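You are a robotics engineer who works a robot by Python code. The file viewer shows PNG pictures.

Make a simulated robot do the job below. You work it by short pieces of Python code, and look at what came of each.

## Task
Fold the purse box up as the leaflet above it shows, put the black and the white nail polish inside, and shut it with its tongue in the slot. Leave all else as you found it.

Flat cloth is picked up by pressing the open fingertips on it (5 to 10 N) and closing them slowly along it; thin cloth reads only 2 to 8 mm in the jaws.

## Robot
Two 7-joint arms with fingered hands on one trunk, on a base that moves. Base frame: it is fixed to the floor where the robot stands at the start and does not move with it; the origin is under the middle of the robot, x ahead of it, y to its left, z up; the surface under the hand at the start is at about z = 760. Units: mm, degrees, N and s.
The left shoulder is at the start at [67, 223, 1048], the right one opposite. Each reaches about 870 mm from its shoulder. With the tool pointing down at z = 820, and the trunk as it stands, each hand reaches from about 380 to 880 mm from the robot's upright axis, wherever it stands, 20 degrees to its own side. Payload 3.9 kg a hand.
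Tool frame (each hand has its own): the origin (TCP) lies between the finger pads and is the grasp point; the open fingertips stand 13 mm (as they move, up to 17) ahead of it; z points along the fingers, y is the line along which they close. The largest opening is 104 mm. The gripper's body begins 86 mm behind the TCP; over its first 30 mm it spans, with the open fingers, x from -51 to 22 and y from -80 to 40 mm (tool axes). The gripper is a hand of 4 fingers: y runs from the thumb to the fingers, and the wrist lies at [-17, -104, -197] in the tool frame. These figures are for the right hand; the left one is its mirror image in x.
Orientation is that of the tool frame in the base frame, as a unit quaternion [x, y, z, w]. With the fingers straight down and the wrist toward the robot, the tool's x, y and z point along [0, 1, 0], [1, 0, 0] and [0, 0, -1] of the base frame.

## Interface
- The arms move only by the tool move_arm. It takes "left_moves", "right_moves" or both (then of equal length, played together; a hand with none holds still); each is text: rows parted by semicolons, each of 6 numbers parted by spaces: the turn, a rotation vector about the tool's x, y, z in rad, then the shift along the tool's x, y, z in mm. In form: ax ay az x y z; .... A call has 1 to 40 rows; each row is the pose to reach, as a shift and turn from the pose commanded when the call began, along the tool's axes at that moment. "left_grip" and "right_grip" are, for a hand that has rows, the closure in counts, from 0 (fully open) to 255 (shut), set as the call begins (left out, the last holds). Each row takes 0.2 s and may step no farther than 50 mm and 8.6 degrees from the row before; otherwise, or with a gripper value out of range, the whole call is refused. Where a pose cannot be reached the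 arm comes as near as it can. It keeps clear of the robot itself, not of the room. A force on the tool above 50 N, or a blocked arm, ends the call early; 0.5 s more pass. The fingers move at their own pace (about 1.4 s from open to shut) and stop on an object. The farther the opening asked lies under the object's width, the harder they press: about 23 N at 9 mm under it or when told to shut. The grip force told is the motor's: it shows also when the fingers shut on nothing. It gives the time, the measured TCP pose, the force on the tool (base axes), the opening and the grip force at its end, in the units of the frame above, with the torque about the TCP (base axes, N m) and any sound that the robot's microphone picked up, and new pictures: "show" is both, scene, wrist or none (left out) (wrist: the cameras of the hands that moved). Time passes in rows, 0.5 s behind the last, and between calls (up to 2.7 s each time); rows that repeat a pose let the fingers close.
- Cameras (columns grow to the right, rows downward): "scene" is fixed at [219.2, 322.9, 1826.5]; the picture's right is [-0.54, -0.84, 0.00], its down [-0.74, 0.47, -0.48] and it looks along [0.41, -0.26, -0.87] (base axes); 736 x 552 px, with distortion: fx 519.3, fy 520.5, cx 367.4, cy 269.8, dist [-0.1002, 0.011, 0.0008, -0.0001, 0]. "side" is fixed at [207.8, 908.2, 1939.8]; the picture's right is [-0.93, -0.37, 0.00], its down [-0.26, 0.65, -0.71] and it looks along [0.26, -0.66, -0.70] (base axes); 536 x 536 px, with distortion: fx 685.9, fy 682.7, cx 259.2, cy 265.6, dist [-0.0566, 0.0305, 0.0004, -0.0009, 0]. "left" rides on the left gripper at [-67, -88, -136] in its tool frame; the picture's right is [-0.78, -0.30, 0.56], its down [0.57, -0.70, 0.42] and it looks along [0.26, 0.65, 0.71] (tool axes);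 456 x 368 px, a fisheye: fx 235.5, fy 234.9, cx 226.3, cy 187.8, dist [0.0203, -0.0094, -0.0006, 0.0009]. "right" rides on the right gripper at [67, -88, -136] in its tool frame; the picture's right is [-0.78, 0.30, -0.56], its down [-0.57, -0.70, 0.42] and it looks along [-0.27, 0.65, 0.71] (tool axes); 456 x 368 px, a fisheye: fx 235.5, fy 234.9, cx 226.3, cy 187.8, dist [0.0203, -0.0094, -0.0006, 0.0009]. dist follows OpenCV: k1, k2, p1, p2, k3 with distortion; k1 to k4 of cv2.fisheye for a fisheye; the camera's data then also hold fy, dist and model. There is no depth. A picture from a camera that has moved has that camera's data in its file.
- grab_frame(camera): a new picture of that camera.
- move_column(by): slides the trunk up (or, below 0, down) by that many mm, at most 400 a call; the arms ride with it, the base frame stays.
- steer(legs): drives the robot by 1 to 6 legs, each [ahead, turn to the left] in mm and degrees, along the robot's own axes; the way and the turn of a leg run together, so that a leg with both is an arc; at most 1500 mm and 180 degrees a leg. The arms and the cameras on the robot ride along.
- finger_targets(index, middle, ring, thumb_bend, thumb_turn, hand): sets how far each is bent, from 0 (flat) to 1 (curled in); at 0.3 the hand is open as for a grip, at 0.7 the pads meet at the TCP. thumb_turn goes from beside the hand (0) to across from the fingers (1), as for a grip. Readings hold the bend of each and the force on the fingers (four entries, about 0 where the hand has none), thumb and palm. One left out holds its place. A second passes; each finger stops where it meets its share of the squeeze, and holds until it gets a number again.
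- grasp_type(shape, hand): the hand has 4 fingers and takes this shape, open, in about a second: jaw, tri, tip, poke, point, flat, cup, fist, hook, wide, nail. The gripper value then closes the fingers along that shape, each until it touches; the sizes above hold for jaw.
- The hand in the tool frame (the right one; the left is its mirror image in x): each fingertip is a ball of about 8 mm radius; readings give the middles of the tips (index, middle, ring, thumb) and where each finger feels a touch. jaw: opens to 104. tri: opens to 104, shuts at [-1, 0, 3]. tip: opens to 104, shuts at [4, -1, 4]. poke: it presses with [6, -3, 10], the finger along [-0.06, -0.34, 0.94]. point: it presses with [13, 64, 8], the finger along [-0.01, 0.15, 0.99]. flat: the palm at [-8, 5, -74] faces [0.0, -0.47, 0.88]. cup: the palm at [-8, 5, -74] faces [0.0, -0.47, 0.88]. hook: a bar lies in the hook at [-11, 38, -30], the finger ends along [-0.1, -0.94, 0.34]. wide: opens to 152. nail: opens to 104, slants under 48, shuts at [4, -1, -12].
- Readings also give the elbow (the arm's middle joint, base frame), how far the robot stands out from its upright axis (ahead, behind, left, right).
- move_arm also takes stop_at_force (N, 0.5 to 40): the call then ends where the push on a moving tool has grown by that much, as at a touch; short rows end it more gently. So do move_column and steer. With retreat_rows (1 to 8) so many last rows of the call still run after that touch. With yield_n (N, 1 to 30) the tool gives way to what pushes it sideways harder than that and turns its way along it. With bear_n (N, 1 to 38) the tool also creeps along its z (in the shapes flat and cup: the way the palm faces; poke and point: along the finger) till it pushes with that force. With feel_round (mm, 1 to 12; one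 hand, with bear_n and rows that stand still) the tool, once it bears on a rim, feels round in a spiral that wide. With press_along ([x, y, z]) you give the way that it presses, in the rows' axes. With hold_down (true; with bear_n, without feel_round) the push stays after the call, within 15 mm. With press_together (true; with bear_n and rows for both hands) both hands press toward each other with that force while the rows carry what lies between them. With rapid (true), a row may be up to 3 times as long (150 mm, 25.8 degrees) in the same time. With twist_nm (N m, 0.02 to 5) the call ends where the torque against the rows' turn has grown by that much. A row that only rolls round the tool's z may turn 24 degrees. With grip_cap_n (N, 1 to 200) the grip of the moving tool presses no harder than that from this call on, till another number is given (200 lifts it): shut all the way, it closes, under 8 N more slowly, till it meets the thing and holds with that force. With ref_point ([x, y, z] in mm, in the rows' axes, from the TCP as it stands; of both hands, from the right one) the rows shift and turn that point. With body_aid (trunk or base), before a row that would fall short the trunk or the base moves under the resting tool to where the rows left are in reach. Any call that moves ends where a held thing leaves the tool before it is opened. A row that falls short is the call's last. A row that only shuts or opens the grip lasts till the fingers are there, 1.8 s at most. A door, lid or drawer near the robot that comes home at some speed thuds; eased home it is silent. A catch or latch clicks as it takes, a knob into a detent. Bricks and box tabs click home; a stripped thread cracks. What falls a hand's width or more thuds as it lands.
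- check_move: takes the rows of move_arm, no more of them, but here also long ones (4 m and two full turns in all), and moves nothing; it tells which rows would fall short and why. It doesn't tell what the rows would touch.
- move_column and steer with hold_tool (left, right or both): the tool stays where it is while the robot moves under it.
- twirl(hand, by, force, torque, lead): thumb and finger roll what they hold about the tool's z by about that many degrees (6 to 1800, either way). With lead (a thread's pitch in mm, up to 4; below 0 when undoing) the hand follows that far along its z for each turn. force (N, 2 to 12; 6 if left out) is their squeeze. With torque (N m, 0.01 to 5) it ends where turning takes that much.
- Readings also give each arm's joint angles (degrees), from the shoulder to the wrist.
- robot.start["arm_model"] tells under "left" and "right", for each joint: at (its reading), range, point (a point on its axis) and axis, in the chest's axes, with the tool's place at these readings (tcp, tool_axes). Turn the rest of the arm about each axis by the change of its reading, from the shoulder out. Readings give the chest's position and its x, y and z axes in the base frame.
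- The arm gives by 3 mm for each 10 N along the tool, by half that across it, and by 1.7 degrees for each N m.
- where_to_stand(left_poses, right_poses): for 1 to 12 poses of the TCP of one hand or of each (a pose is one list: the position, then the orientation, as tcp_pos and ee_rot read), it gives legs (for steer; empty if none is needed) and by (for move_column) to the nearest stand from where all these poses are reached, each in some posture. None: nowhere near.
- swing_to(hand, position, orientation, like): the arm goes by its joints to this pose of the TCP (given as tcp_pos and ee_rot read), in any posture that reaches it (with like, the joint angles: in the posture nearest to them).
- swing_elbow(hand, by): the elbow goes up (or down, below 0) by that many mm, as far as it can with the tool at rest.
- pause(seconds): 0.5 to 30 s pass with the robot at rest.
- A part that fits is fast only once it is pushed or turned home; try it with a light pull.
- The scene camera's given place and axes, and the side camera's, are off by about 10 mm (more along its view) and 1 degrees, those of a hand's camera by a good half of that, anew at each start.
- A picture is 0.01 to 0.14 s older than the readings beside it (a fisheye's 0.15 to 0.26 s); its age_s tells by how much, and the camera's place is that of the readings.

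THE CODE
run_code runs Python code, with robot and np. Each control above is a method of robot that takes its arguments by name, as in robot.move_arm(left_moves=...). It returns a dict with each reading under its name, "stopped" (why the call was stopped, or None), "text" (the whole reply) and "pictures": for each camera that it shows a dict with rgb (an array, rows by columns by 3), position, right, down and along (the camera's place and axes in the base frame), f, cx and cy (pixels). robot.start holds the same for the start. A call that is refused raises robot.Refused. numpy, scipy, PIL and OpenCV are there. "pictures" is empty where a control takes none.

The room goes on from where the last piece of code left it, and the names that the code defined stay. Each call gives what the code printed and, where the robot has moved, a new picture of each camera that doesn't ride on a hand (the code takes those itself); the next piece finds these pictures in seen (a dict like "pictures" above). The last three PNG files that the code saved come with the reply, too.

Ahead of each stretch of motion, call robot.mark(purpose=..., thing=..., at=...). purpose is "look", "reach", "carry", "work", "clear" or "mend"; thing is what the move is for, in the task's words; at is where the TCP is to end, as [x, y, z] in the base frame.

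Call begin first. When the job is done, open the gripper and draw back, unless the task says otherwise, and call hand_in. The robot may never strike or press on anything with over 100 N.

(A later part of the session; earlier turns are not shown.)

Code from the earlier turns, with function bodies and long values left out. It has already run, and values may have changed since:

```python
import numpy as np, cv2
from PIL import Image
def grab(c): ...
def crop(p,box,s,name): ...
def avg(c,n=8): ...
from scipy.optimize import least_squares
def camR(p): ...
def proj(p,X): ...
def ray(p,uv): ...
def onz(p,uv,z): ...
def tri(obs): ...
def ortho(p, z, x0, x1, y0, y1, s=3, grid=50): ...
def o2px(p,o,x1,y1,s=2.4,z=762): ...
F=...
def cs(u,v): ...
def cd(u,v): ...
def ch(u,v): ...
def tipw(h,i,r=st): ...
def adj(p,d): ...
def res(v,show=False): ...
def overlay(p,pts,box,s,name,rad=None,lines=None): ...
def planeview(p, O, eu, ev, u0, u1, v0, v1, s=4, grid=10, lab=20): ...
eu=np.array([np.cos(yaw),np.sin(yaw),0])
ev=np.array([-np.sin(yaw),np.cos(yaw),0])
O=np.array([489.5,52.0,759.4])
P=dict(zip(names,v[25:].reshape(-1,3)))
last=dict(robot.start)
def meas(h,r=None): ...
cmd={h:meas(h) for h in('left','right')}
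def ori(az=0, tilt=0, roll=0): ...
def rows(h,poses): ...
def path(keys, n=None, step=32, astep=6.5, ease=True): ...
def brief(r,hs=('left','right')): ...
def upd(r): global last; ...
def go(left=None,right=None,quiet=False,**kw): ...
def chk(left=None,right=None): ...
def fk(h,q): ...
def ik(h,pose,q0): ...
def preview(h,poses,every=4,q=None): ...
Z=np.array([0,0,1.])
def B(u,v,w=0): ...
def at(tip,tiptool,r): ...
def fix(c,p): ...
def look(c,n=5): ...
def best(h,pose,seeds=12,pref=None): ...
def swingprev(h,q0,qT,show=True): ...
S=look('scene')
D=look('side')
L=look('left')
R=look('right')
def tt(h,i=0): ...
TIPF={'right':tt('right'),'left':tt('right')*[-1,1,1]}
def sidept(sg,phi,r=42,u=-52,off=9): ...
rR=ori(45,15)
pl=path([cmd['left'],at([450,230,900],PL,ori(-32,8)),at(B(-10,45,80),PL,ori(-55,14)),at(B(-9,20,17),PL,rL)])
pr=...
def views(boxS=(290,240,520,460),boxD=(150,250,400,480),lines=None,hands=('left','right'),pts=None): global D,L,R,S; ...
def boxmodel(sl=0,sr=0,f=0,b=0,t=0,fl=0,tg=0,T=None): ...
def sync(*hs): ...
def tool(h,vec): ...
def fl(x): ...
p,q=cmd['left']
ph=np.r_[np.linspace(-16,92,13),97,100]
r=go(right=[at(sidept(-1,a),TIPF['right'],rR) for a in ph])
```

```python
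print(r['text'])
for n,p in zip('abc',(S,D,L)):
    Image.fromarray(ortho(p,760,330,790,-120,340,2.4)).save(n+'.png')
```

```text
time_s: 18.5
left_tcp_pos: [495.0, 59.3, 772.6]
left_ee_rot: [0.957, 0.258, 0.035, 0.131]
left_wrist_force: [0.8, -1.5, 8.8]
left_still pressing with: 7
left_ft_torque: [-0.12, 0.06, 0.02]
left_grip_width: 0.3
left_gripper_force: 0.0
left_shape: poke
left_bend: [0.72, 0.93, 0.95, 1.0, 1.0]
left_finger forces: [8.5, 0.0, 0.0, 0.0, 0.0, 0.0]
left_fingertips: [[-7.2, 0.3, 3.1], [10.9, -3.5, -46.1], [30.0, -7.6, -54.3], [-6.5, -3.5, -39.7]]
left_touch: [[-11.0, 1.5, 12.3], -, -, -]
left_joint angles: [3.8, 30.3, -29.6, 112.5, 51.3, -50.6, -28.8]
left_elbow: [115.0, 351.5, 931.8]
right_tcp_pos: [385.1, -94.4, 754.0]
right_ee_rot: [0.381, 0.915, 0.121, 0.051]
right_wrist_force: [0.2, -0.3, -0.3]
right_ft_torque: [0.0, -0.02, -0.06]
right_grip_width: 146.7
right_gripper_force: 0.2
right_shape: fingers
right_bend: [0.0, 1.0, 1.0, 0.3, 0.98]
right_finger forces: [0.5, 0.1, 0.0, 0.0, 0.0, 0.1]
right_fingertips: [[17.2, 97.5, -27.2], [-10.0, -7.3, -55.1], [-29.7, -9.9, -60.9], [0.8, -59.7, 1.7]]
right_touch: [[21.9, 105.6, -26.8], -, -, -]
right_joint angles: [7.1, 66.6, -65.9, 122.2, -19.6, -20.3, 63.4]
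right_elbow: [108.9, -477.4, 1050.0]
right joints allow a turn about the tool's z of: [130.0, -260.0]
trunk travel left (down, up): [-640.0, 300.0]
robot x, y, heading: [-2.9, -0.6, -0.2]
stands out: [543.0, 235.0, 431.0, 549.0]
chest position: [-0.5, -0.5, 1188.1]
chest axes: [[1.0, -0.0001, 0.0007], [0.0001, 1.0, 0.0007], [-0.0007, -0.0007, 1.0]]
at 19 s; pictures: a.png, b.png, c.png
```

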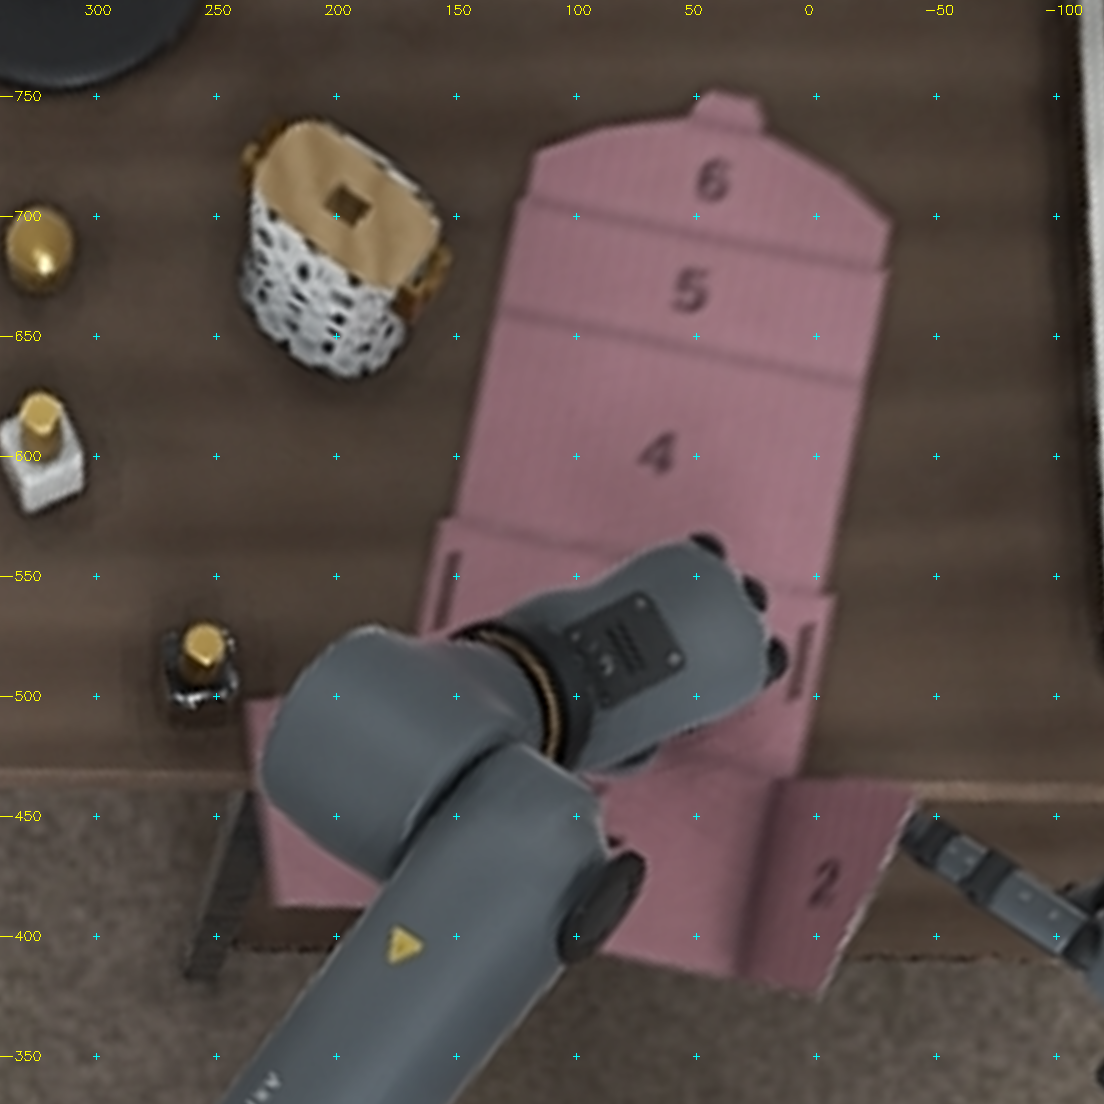

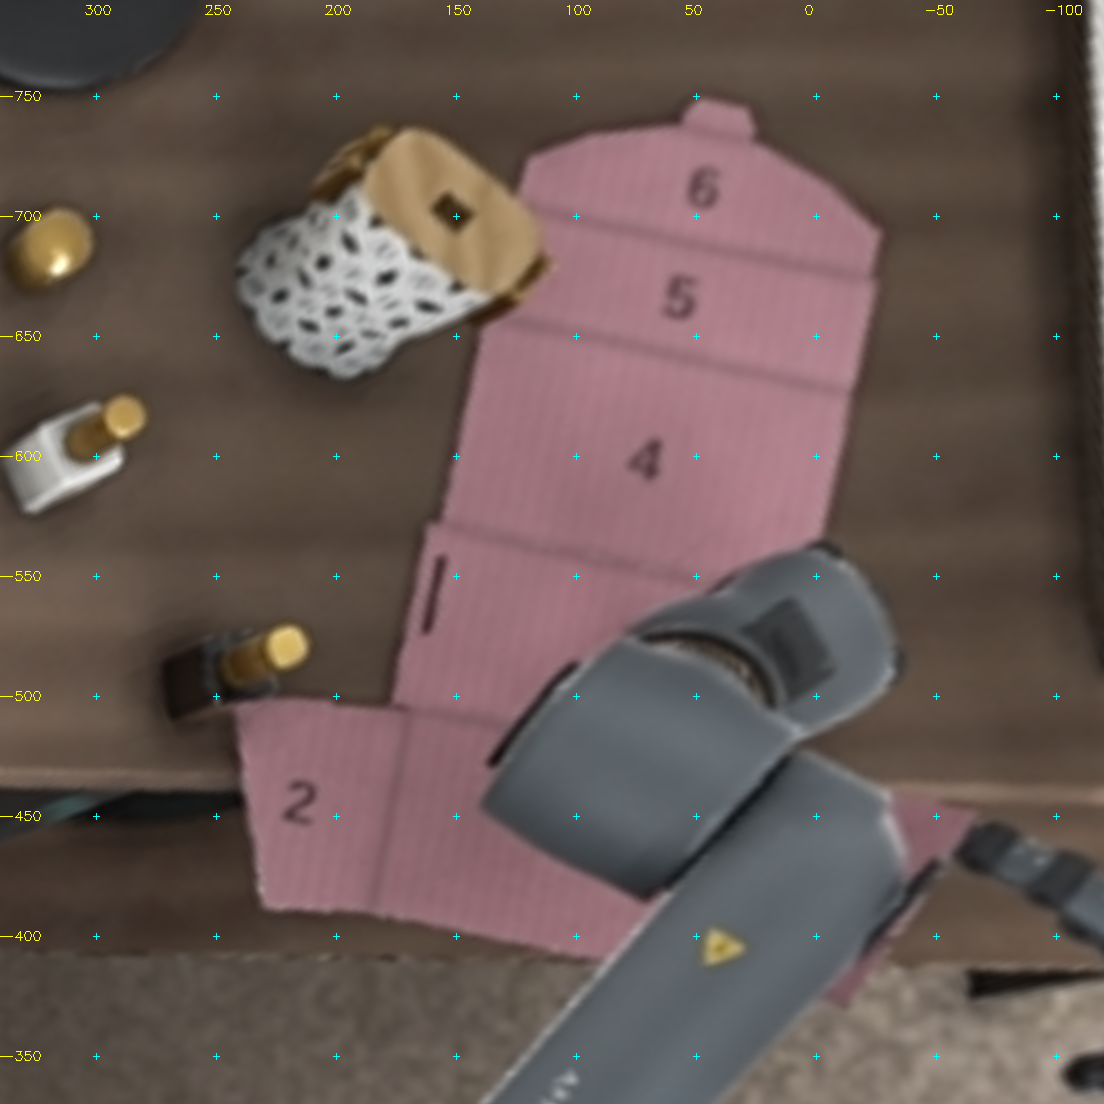

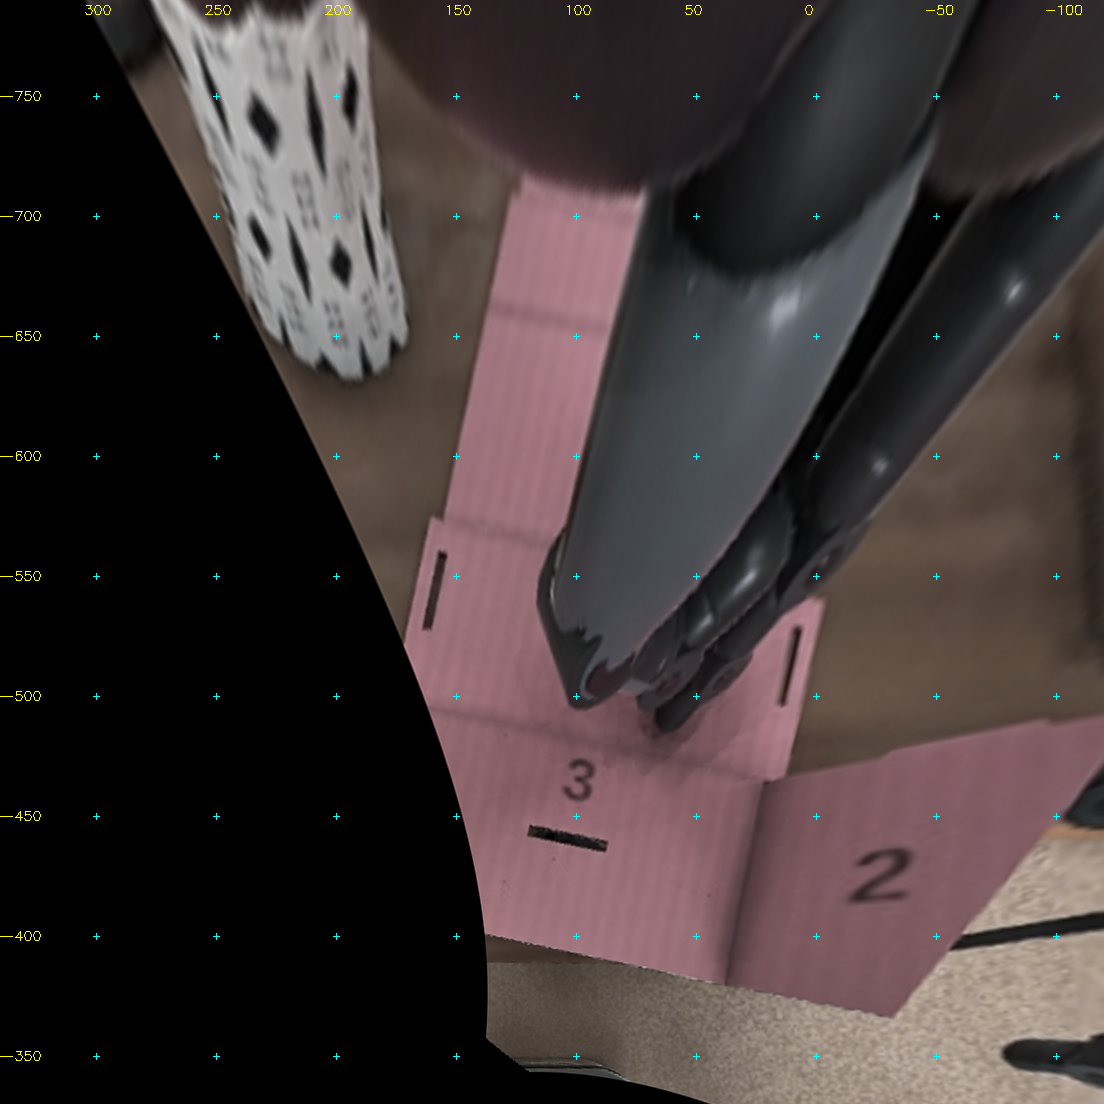

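```python
S1=look('scene');D1=look('side');L1=look('left');R1=look('right')
for a,b in((S,S1),(D,D1),(L,L1),(R,R1)): 
    d=np.abs(a['rgb'].astype(float)-b['rgb']).mean(2); print(a['name'],d.mean(),(d>15).sum())
Image.fromarray(ortho(S1,760,330,790,-120,340,2.4)).save('a.png')
Image.fromarray(ortho(D1,760,330,790,-120,340,2.4)).save('b.png')
crop(R1,(130,20,330,180),6.5,'c.png')
```

```text
scene 0.8000551354757404 2281
side 0.44466450397267393 5
left 8.424558622552759 7534
right 2.768243071446733 0
at 19 s; pictures: a.png, b.png, c.png
```

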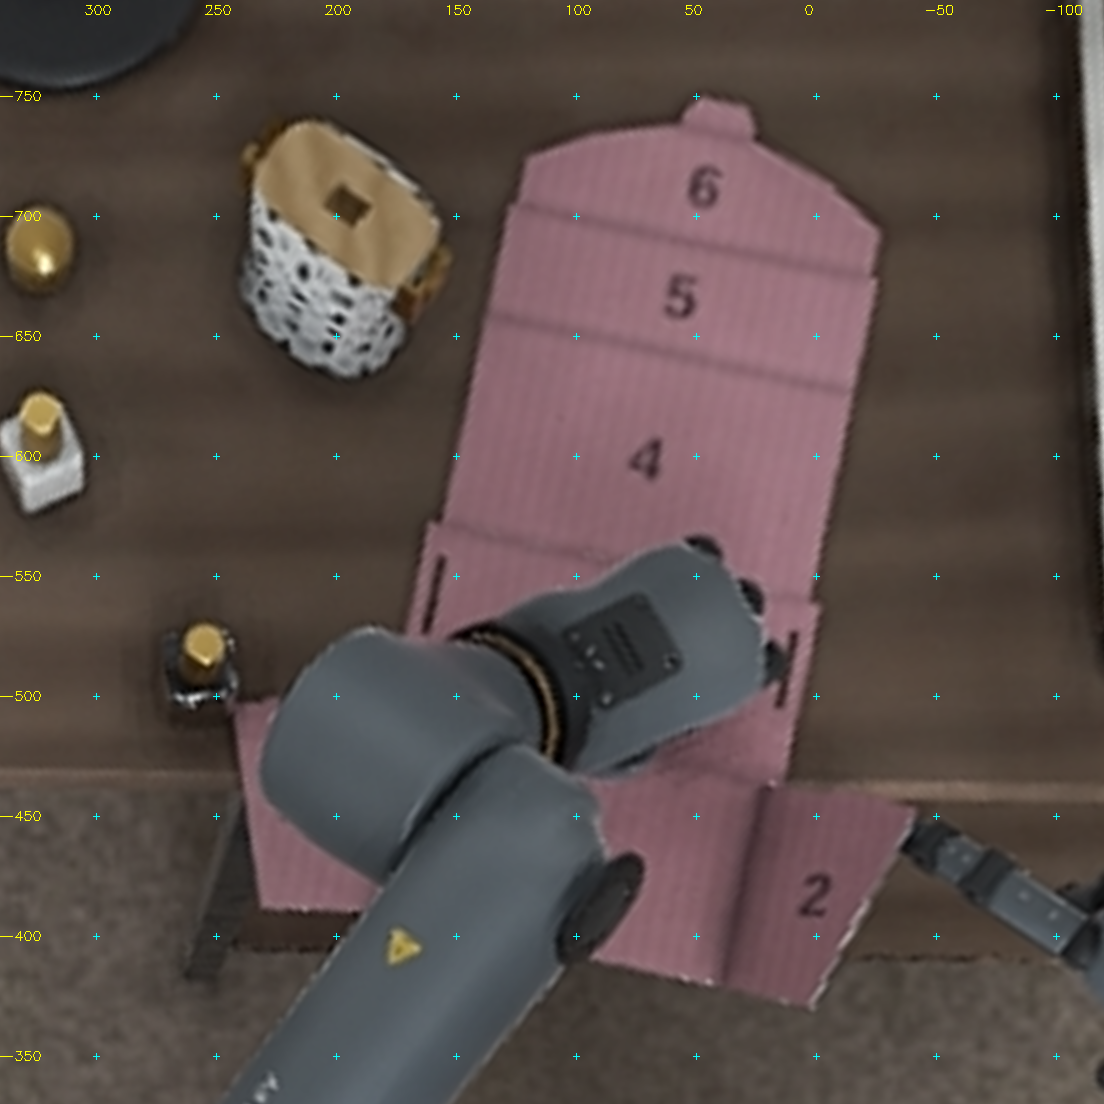

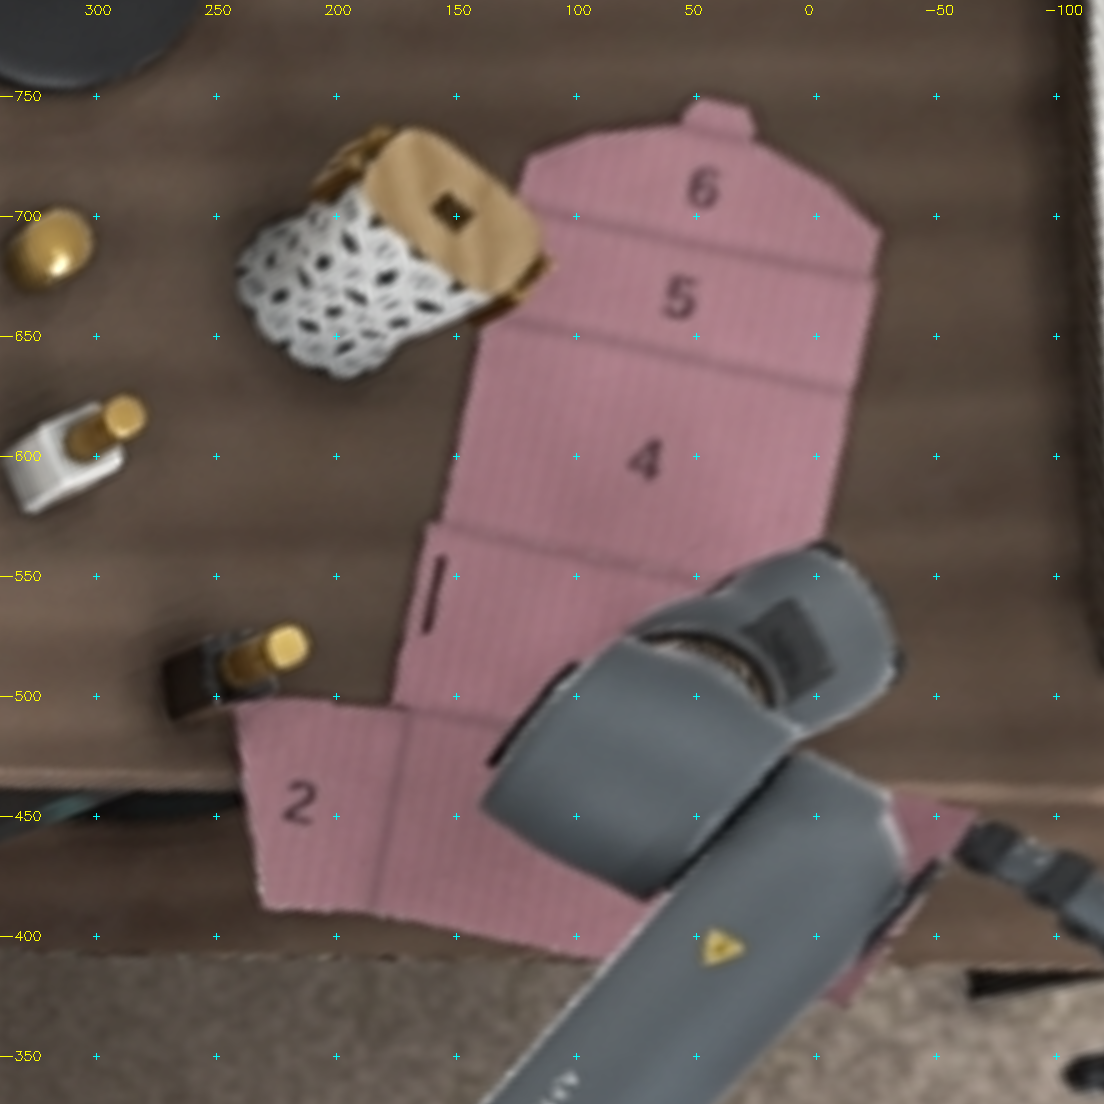

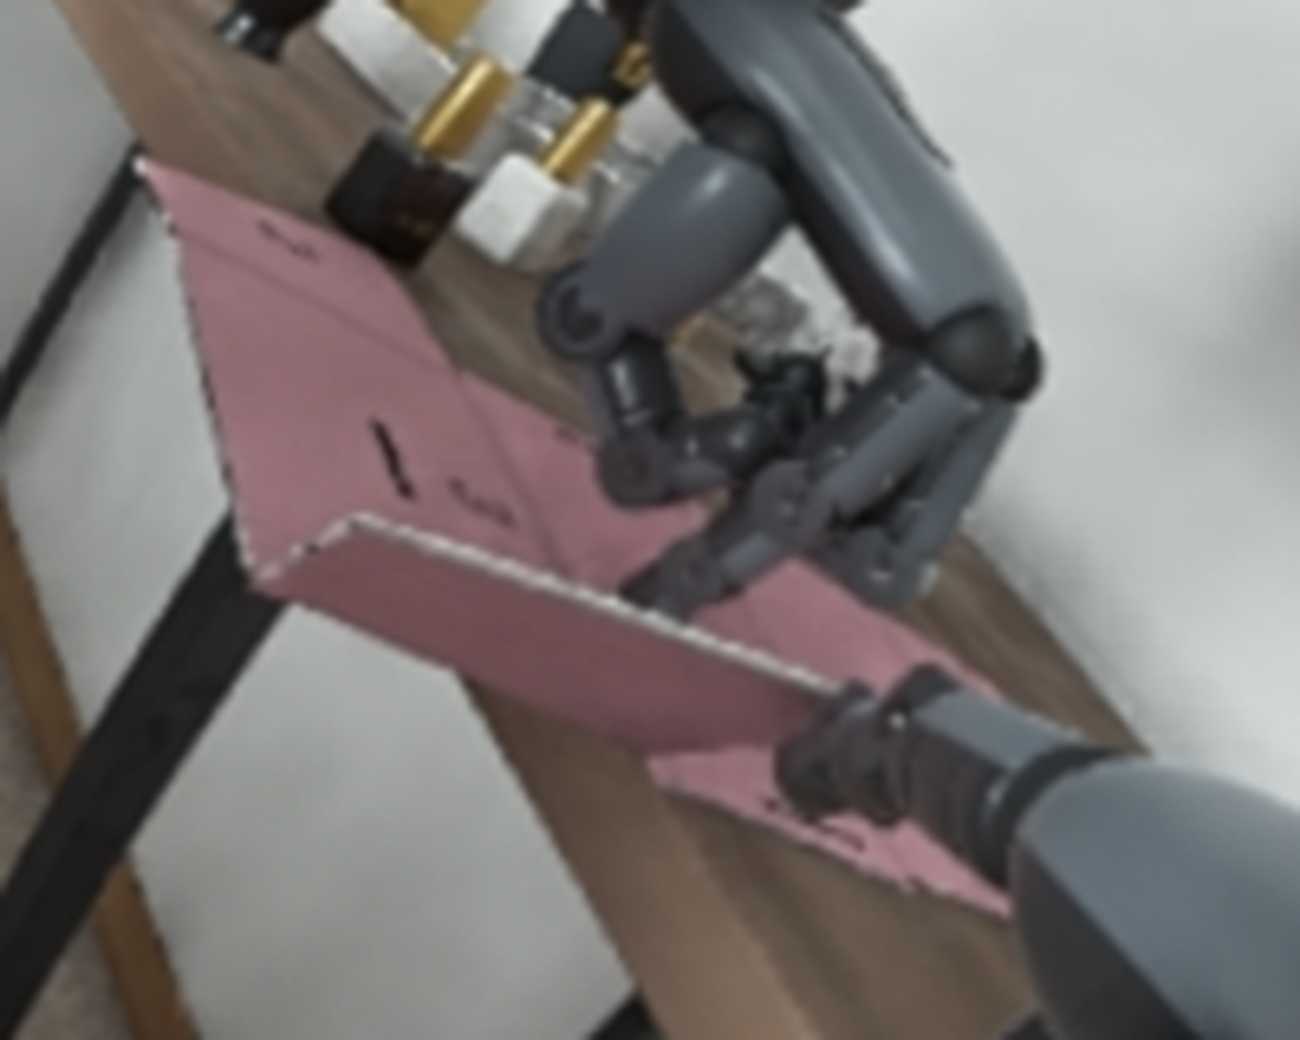

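```python
for nm,a in(('S',S),('S1',S1)):
    d=np.abs(a['rgb'].astype(float)-seen['scene']['rgb']).mean(2); print(nm,(d>15).sum())
r=upd(robot.pause(seconds=0.5)); print(r['text'])
S2=look('scene');D2=look('side');L2=look('left');R2=look('right')
for a,b in((S2,S1),(D2,D1),(L2,L1),(R2,R1)): 
    d=np.abs(a['rgb'].astype(float)-b['rgb']).mean(2); print(a['name'],d.mean(),(d>15).sum())
Image.fromarray(ortho(D2,760,330,790,-120,340,2.4)).save('a.png')
crop(L2,(170,150,330,330),6,'b.png')
```

```text
S 2291
S1 0
time_s: 19.7
left_tcp_pos: [493.4, 60.6, 771.2]
left_ee_rot: [0.957, 0.259, 0.033, 0.128]
left_wrist_force: [-0.1, 0.1, 6.2]
left_mean force: [0.67, -0.71, 5.87]
left_still pressing with: 7
left_ft_torque: [0.01, 0.06, 0.01]
left_grip_width: 0.3
left_gripper_force: 0.1
left_shape: poke
left_bend: [0.74, 0.93, 0.95, 1.0, 1.0]
left_finger forces: [6.3, 0.0, 0.1, 0.0, 0.0, 0.1]
left_fingertips: [[-5.4, -7.8, -0.9], [10.9, -3.5, -46.1], [30.0, -7.6, -54.3], [-6.5, -4.6, -40.4]]
left_touch: [[-10.0, -7.9, 8.0], -, -, -]
left_joint angles: [3.8, 30.4, -29.7, 112.6, 50.9, -50.9, -28.5]
left_elbow: [115.3, 354.4, 933.1]
right_tcp_pos: [385.3, -94.0, 754.1]
right_ee_rot: [0.381, 0.915, 0.121, 0.051]
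right_wrist_force: [0.1, -0.5, -0.4]
right_mean force: [-0.05, 0.02, -0.65]
right_ft_torque: [0.02, -0.01, -0.03]
right_grip_width: 144.1
right_gripper_force: 0.2
right_shape: fingers
right_bend: [0.0, 1.0, 1.0, 0.3, 0.98]
right_finger forces: [0.2, 0.0, 0.1, 0.1, 0.1, 0.0]
right_fingertips: [[16.6, 95.4, -24.2], [-10.0, -7.3, -55.1], [-29.7, -9.9, -60.9], [0.8, -59.7, 1.7]]
right_joint angles: [7.1, 66.7, -65.9, 122.3, -19.6, -20.3, 63.4]
right_elbow: [108.9, -477.4, 1050.0]
trunk travel left (down, up): [-640.0, 300.0]
robot x, y, heading: [-2.9, -0.6, -0.2]
stands out: [543.0, 235.0, 432.0, 549.0]
chest position: [-0.5, 0.2, 1188.1]
chest axes: [[1.0, 0.0001, 0.0006], [-0.0001, 1.0, 0.0], [-0.0006, 0.0, 1.0]]
scene 0.6385894179269062 603
side 0.5643958379743075 295
left 10.050754433638444 23588
right 1.9388328724891937 1229
at 20 s; pictures: scene, side, a.png, b.png
```

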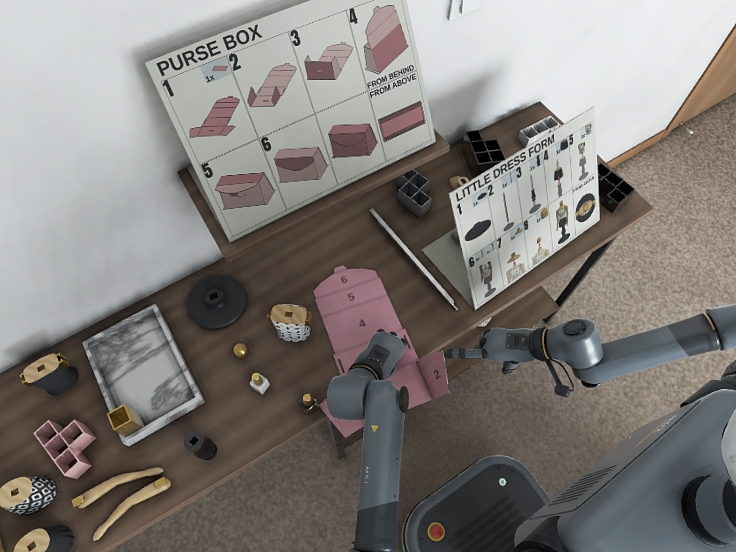

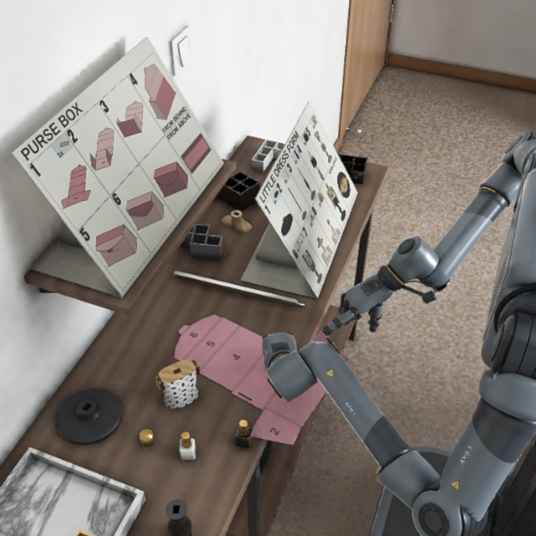

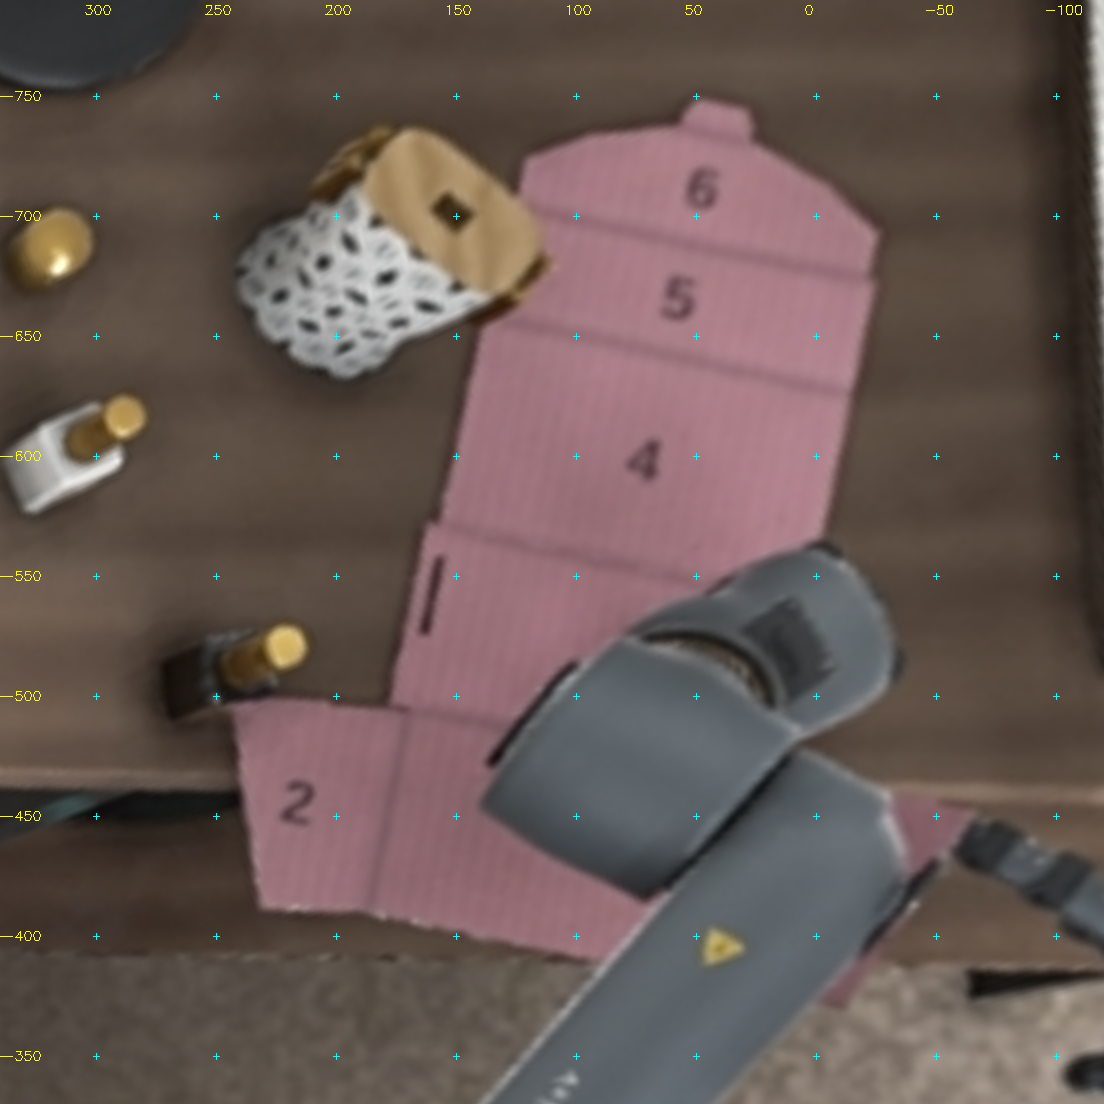

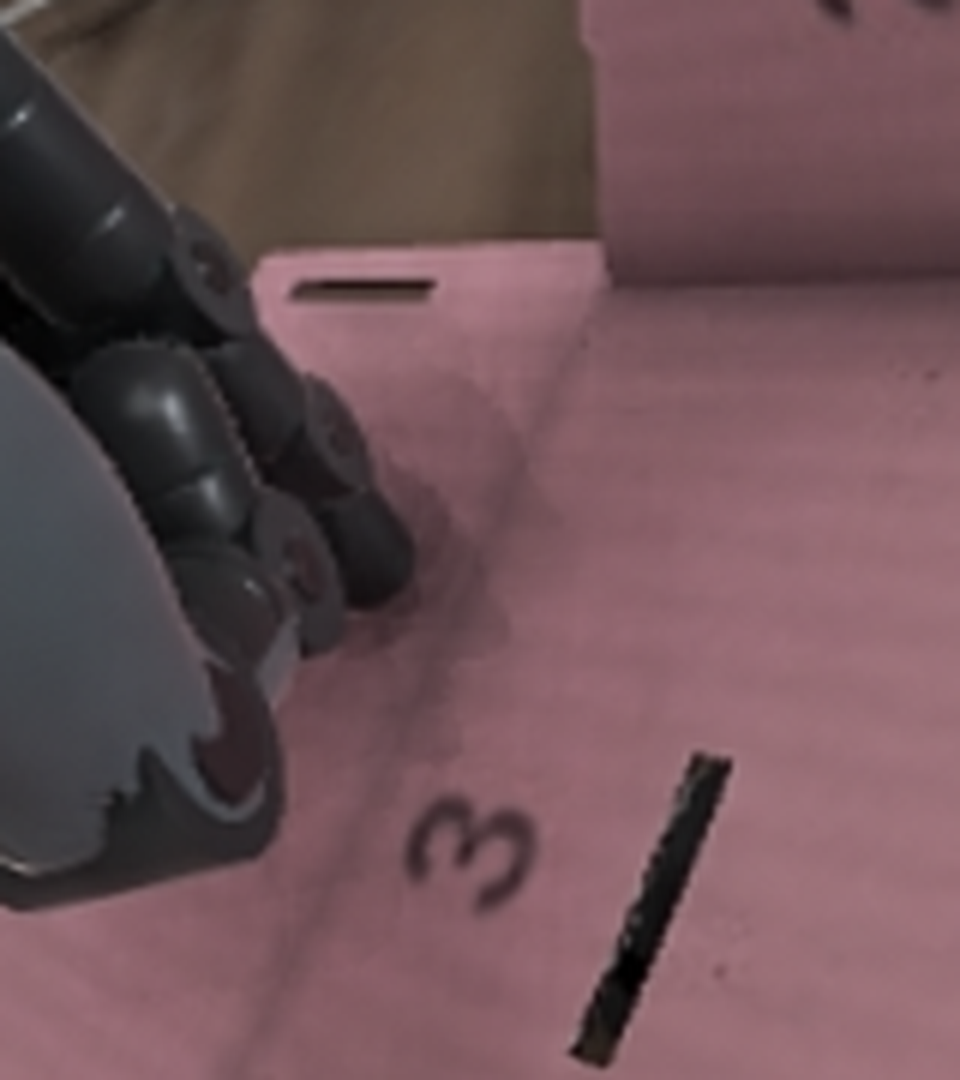

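```python
O0=O.copy(); eu0=eu.copy(); ev0=ev.copy()
UV={k:np.array([(P[k]-O0)@eu0,(P[k]-O0)@ev0]) for k in F}
print(UV)
def setB(x,y,yawdeg,z=760.):
    global O,eu,ev,YAW
    YAW=yawdeg; a=np.radians(yawdeg); O=np.array([x,y,z]); eu=np.array([np.cos(a),np.sin(a),0]); ev=np.array([-np.sin(a),np.cos(a),0])
def fit2d(d):
    def f(q):
        c,s=np.cos(np.radians(q[2])),np.sin(np.radians(q[2])); return np.concatenate([q[:2]+np.array([[c,-s],[s,c]])@UV[k]-np.array(xy) for k,xy in d.items()])
    s=least_squares(f,[490,50,0]); print(s.x,s.fun); return s.x
cur=fit2d({'4':(598.3,71.7),'2l':(455.8,215.8),'tg':(747.9,38.8),'sl':(541.9,159.8)})
TGT=(492,38,-2.5)
setB(*TGT); back=at(sidept(-1,15),TIPF['right'],rR)
setB(*cur)
sync('left')
rH=ori(-70,0)
robot.mark(purpose='mend',thing='purse box: take a steadier hold and slide it back from the polish',at=fl(B(32,0,12)))
pl=path([cmd['left'],(cmd['left'][0]+[2,2,18],ori(-61,13)),(B(32,0,40),rH)],n=6)
pr=path([cmd['right'],back],n=6)
r=go(pl,pr)
r=upd(robot.grasp_type(shape='jaw',hand='left')); print(r['left_fingertips'])
views(lines=boxmodel(sr=40))
```

```text
{'6': array([238.26,   0.6 ]), '5': array([191.27,   0.82]), '4': array([122.85,   0.72]), '3': array([-15.69,   0.19]), '2l': array([-47.58, 112.64]), '2r': array([ -48.06, -110.13]), 'sl': array([49.07, 75.22]), 'sr': array([ 48.32, -75.22]), 'sm': array([-40.55,  -0.07]), 'cl': array([-12.5 , 148.23]), 'cl2': array([-93.76, 118.45]), 'cr2': array([ -94.13, -118.7 ]), 'tg': array([275.53,  -0.08])}
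[478.39  96.24 -12.01] [ 0.4  -0.33 -0.5   0.51 -0.03  0.02  0.14 -0.2 ]
t 21.3 stopped: None
left p [509.8  91.4 796.9] dp [ 0.11  1.82 -3.1 ] dang 0.2 F [-0.3, 1.1, -0.5] ff [0.0, 0.0, 0.0, 0.0, 0.0, 0.0] w 0.3 J [18.1, 35.2, -31.8, 109.0, 57.5, -69.3, -28.6]
right p [ 388.3 -150.7  713.4] dp [ 1.45 -0.24 -0.42] dang 0.2 F [0.4, -1.0, 0.8] ff [0.1, 0.0, 0.0, 0.0, 0.0, 0.0] w 144.2 J [-3.3, 65.9, -55.8, 112.9, -24.1, -7.4, 63.3]
{"left joints allow a turn about the tool's z of": [170.0, -120.0], "right joints allow a turn about the tool's z of": [130.0, -300.0]}
[[-11.6, 53.0, 5.2], [11.1, 52.2, 4.4], [34.4, 52.4, 1.9], [-0.3, -57.6, 1.5]]
at 24 s; pictures: scene, side, a.png, b.png, c.png
```

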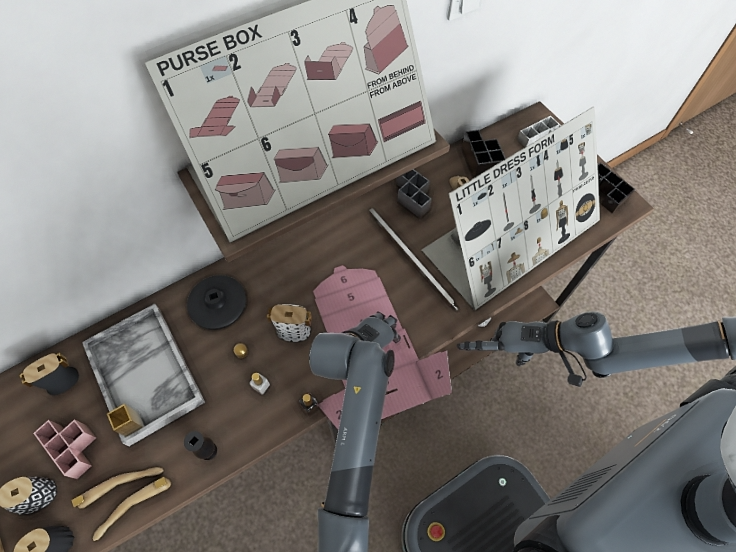

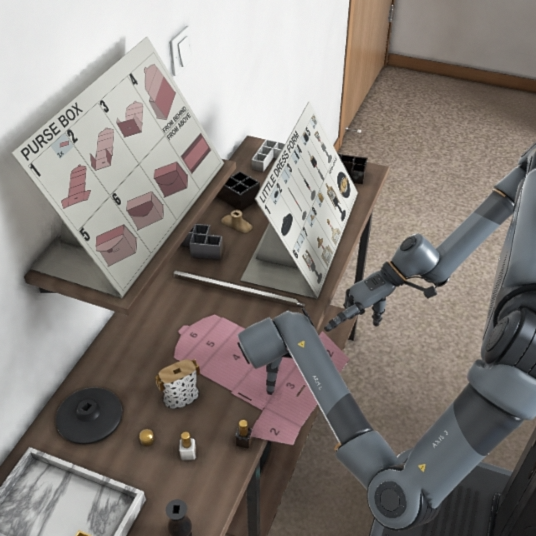

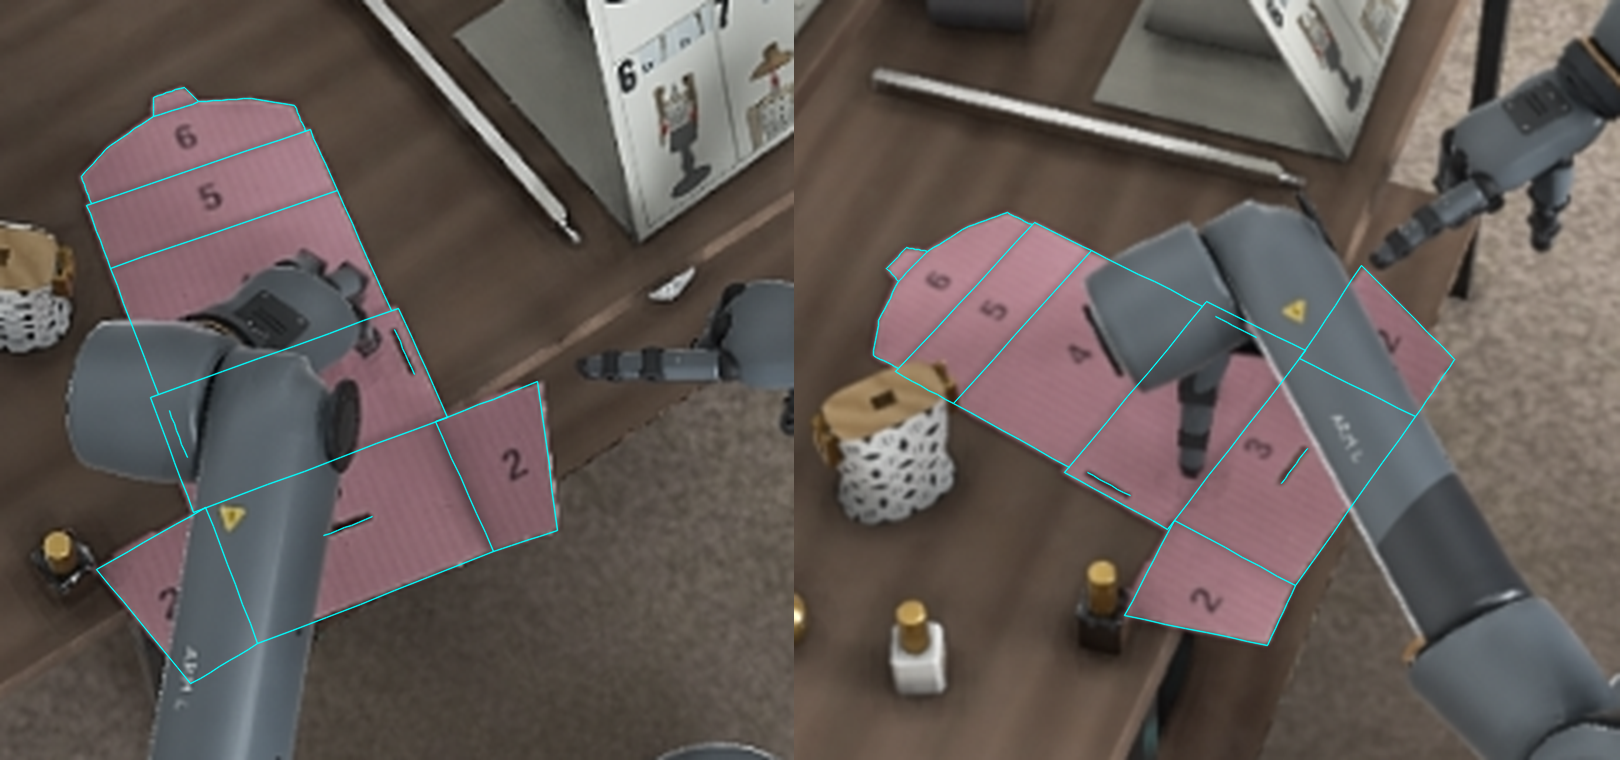

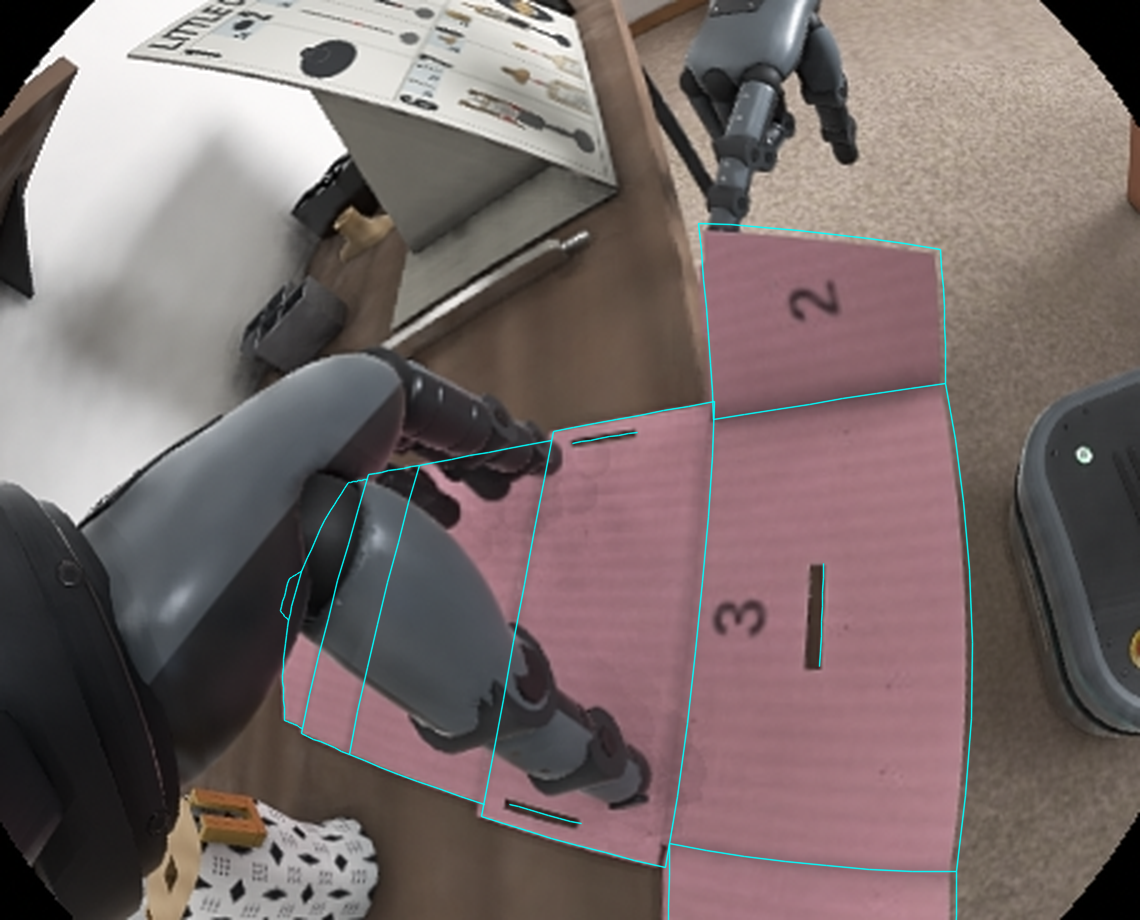

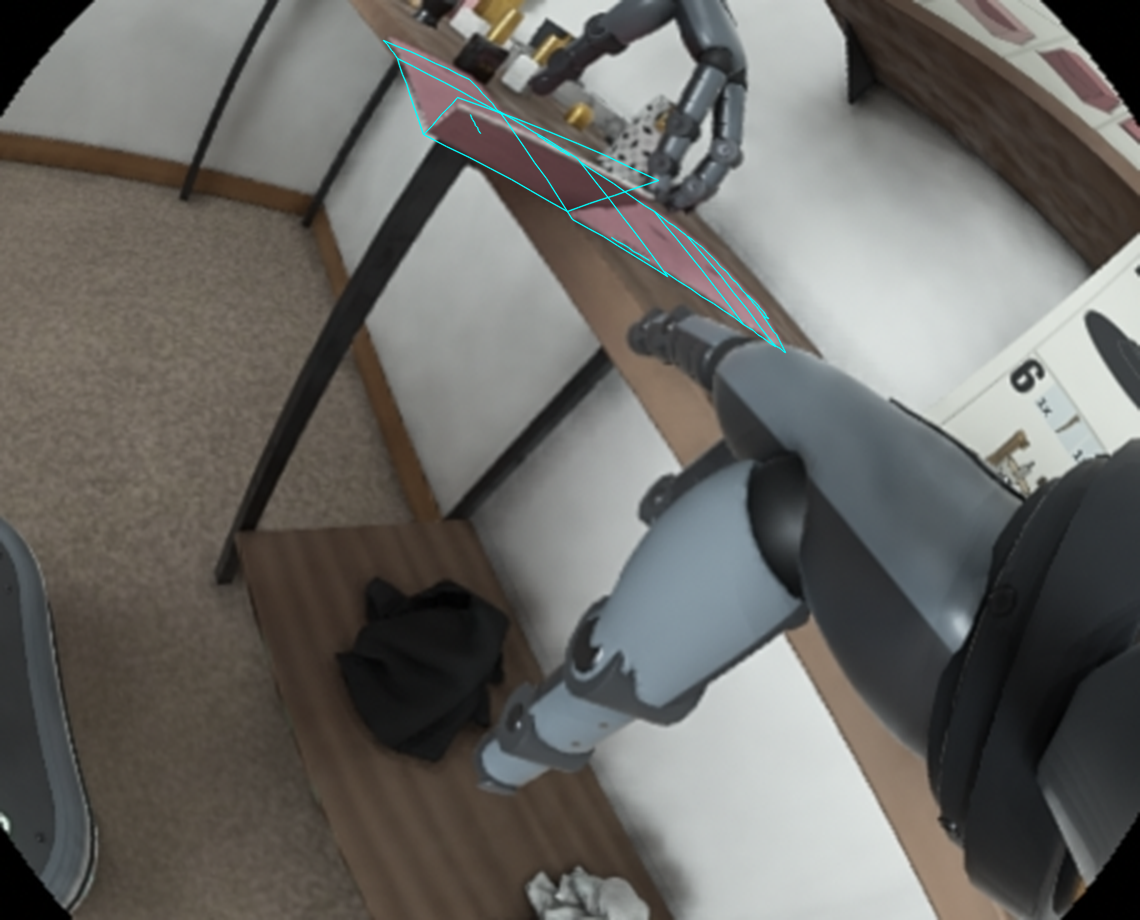

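```python
sync('left')
rH=ori(-72,-2.5)
pl=path([cmd['left'],(B(30,0,24),rH)],n=4)
r=go(pl,left_grip=105,quiet=True); print(r['left_fingertips'])
r=go([(B(30,0,24-2*i),rH) for i in range(1,8)],stop_at_force=3)
print(r['left_fingertips'],[tipw('left',i,r)[2] for i in range(4)])
```

```text
[[-9.9, 38.1, 3.7], [11.1, 38.5, 4.0], [33.2, 39.1, 0.5], [-0.8, -38.3, 3.2]]
t 28.8 stopped: stopped in row 6 (left hand): the force on the tool changed by as much as was asked; the commanded pose now lies on the row's line, as far along as the tool got
left p [508.   90.6 776.4] dp [0. 0. 0.] dang 0.0 F [-0.5, -0.2, 1.5] ff [0.8, 0.0, 0.0, 0.0, 0.1, 0.0] w 60.8 J [19.0, 34.5, -34.5, 106.1, 56.3, -69.0, -30.3]
{'left_touch': [[-15.0, 41.5, 12.5], None, None, None], "left joints allow a turn about the tool's z of": [170.0, -120.0], 'stopped in row 6 (left hand)': "the force on the tool changed by as much as was asked; the commanded pose now lies on the row's line, as far along as the tool got"}
[[-9.9, 38.1, 3.7], [11.1, 38.1, 3.8], [33.2, 39.1, 0.5], [-0.2, -38.9, 3.4]] [np.float64(770.9166311936447), np.float64(770.885536513197), np.float64(774.2083589249422), np.float64(774.7947013611833)]
at 29 s; pictures: scene, side
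```

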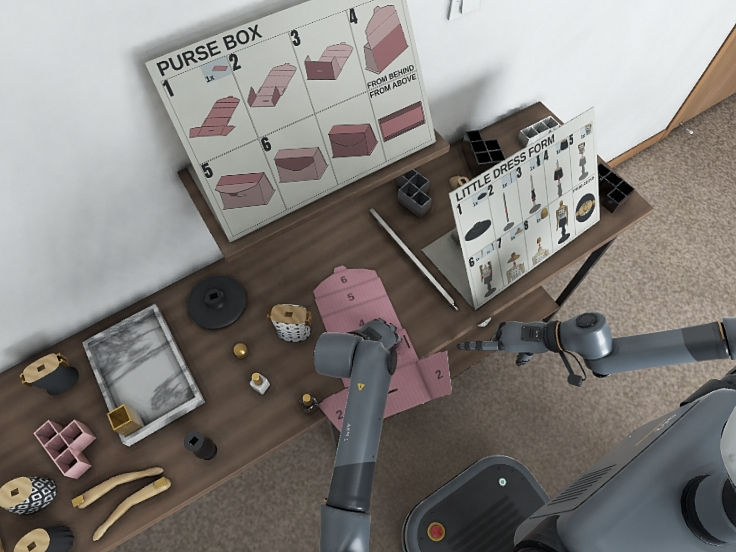

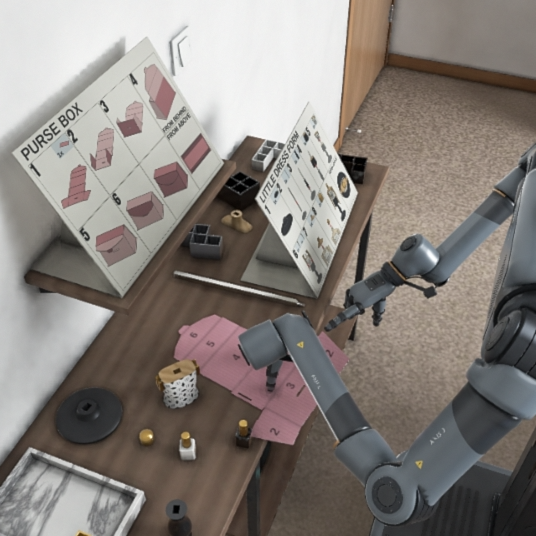

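```python
p=cmd['left'][0].copy()
r=go([(np.array([p[0],p[1],775.0]),ori(-72,-1)),(np.array([p[0],p[1],773.2]),ori(-72,0.5)),(np.array([p[0],p[1],773.2]),ori(-72,0.5)),(np.array([p[0],p[1],773.2]),ori(-72,0.5))])
print(r['left_fingertips'],[round(tipw('left',i,r)[2],1) for i in range(4)])
```

```text
t 29.6 stopped: None
left p [509.   90.1 774.5] dp [ 1.  -0.5  1.3] dang 0.2 F [-1.3, -0.5, 2.5] ff [0.1, 0.0, 0.0, 0.0, 2.6, 0.1] w 60.9 J [17.5, 34.6, -33.1, 106.1, 58.4, -66.7, -32.8]
{'left_mean force': [-0.01, 0.19, 2.21], 'left_touch': [None, None, None, [-4.8, -44.1, 11.8]], 'right_mean force': [-0.18, 0.0, -0.01], "left joints allow a turn about the tool's z of": [170.0, -120.0]}
[[-9.9, 38.1, 3.7], [11.1, 38.1, 3.8], [33.2, 39.1, 0.5], [-1.0, -39.0, 2.7]] [np.float64(771.0), np.float64(770.9), np.float64(774.3), np.float64(771.6)]
at 30 s; pictures: scene, side
```

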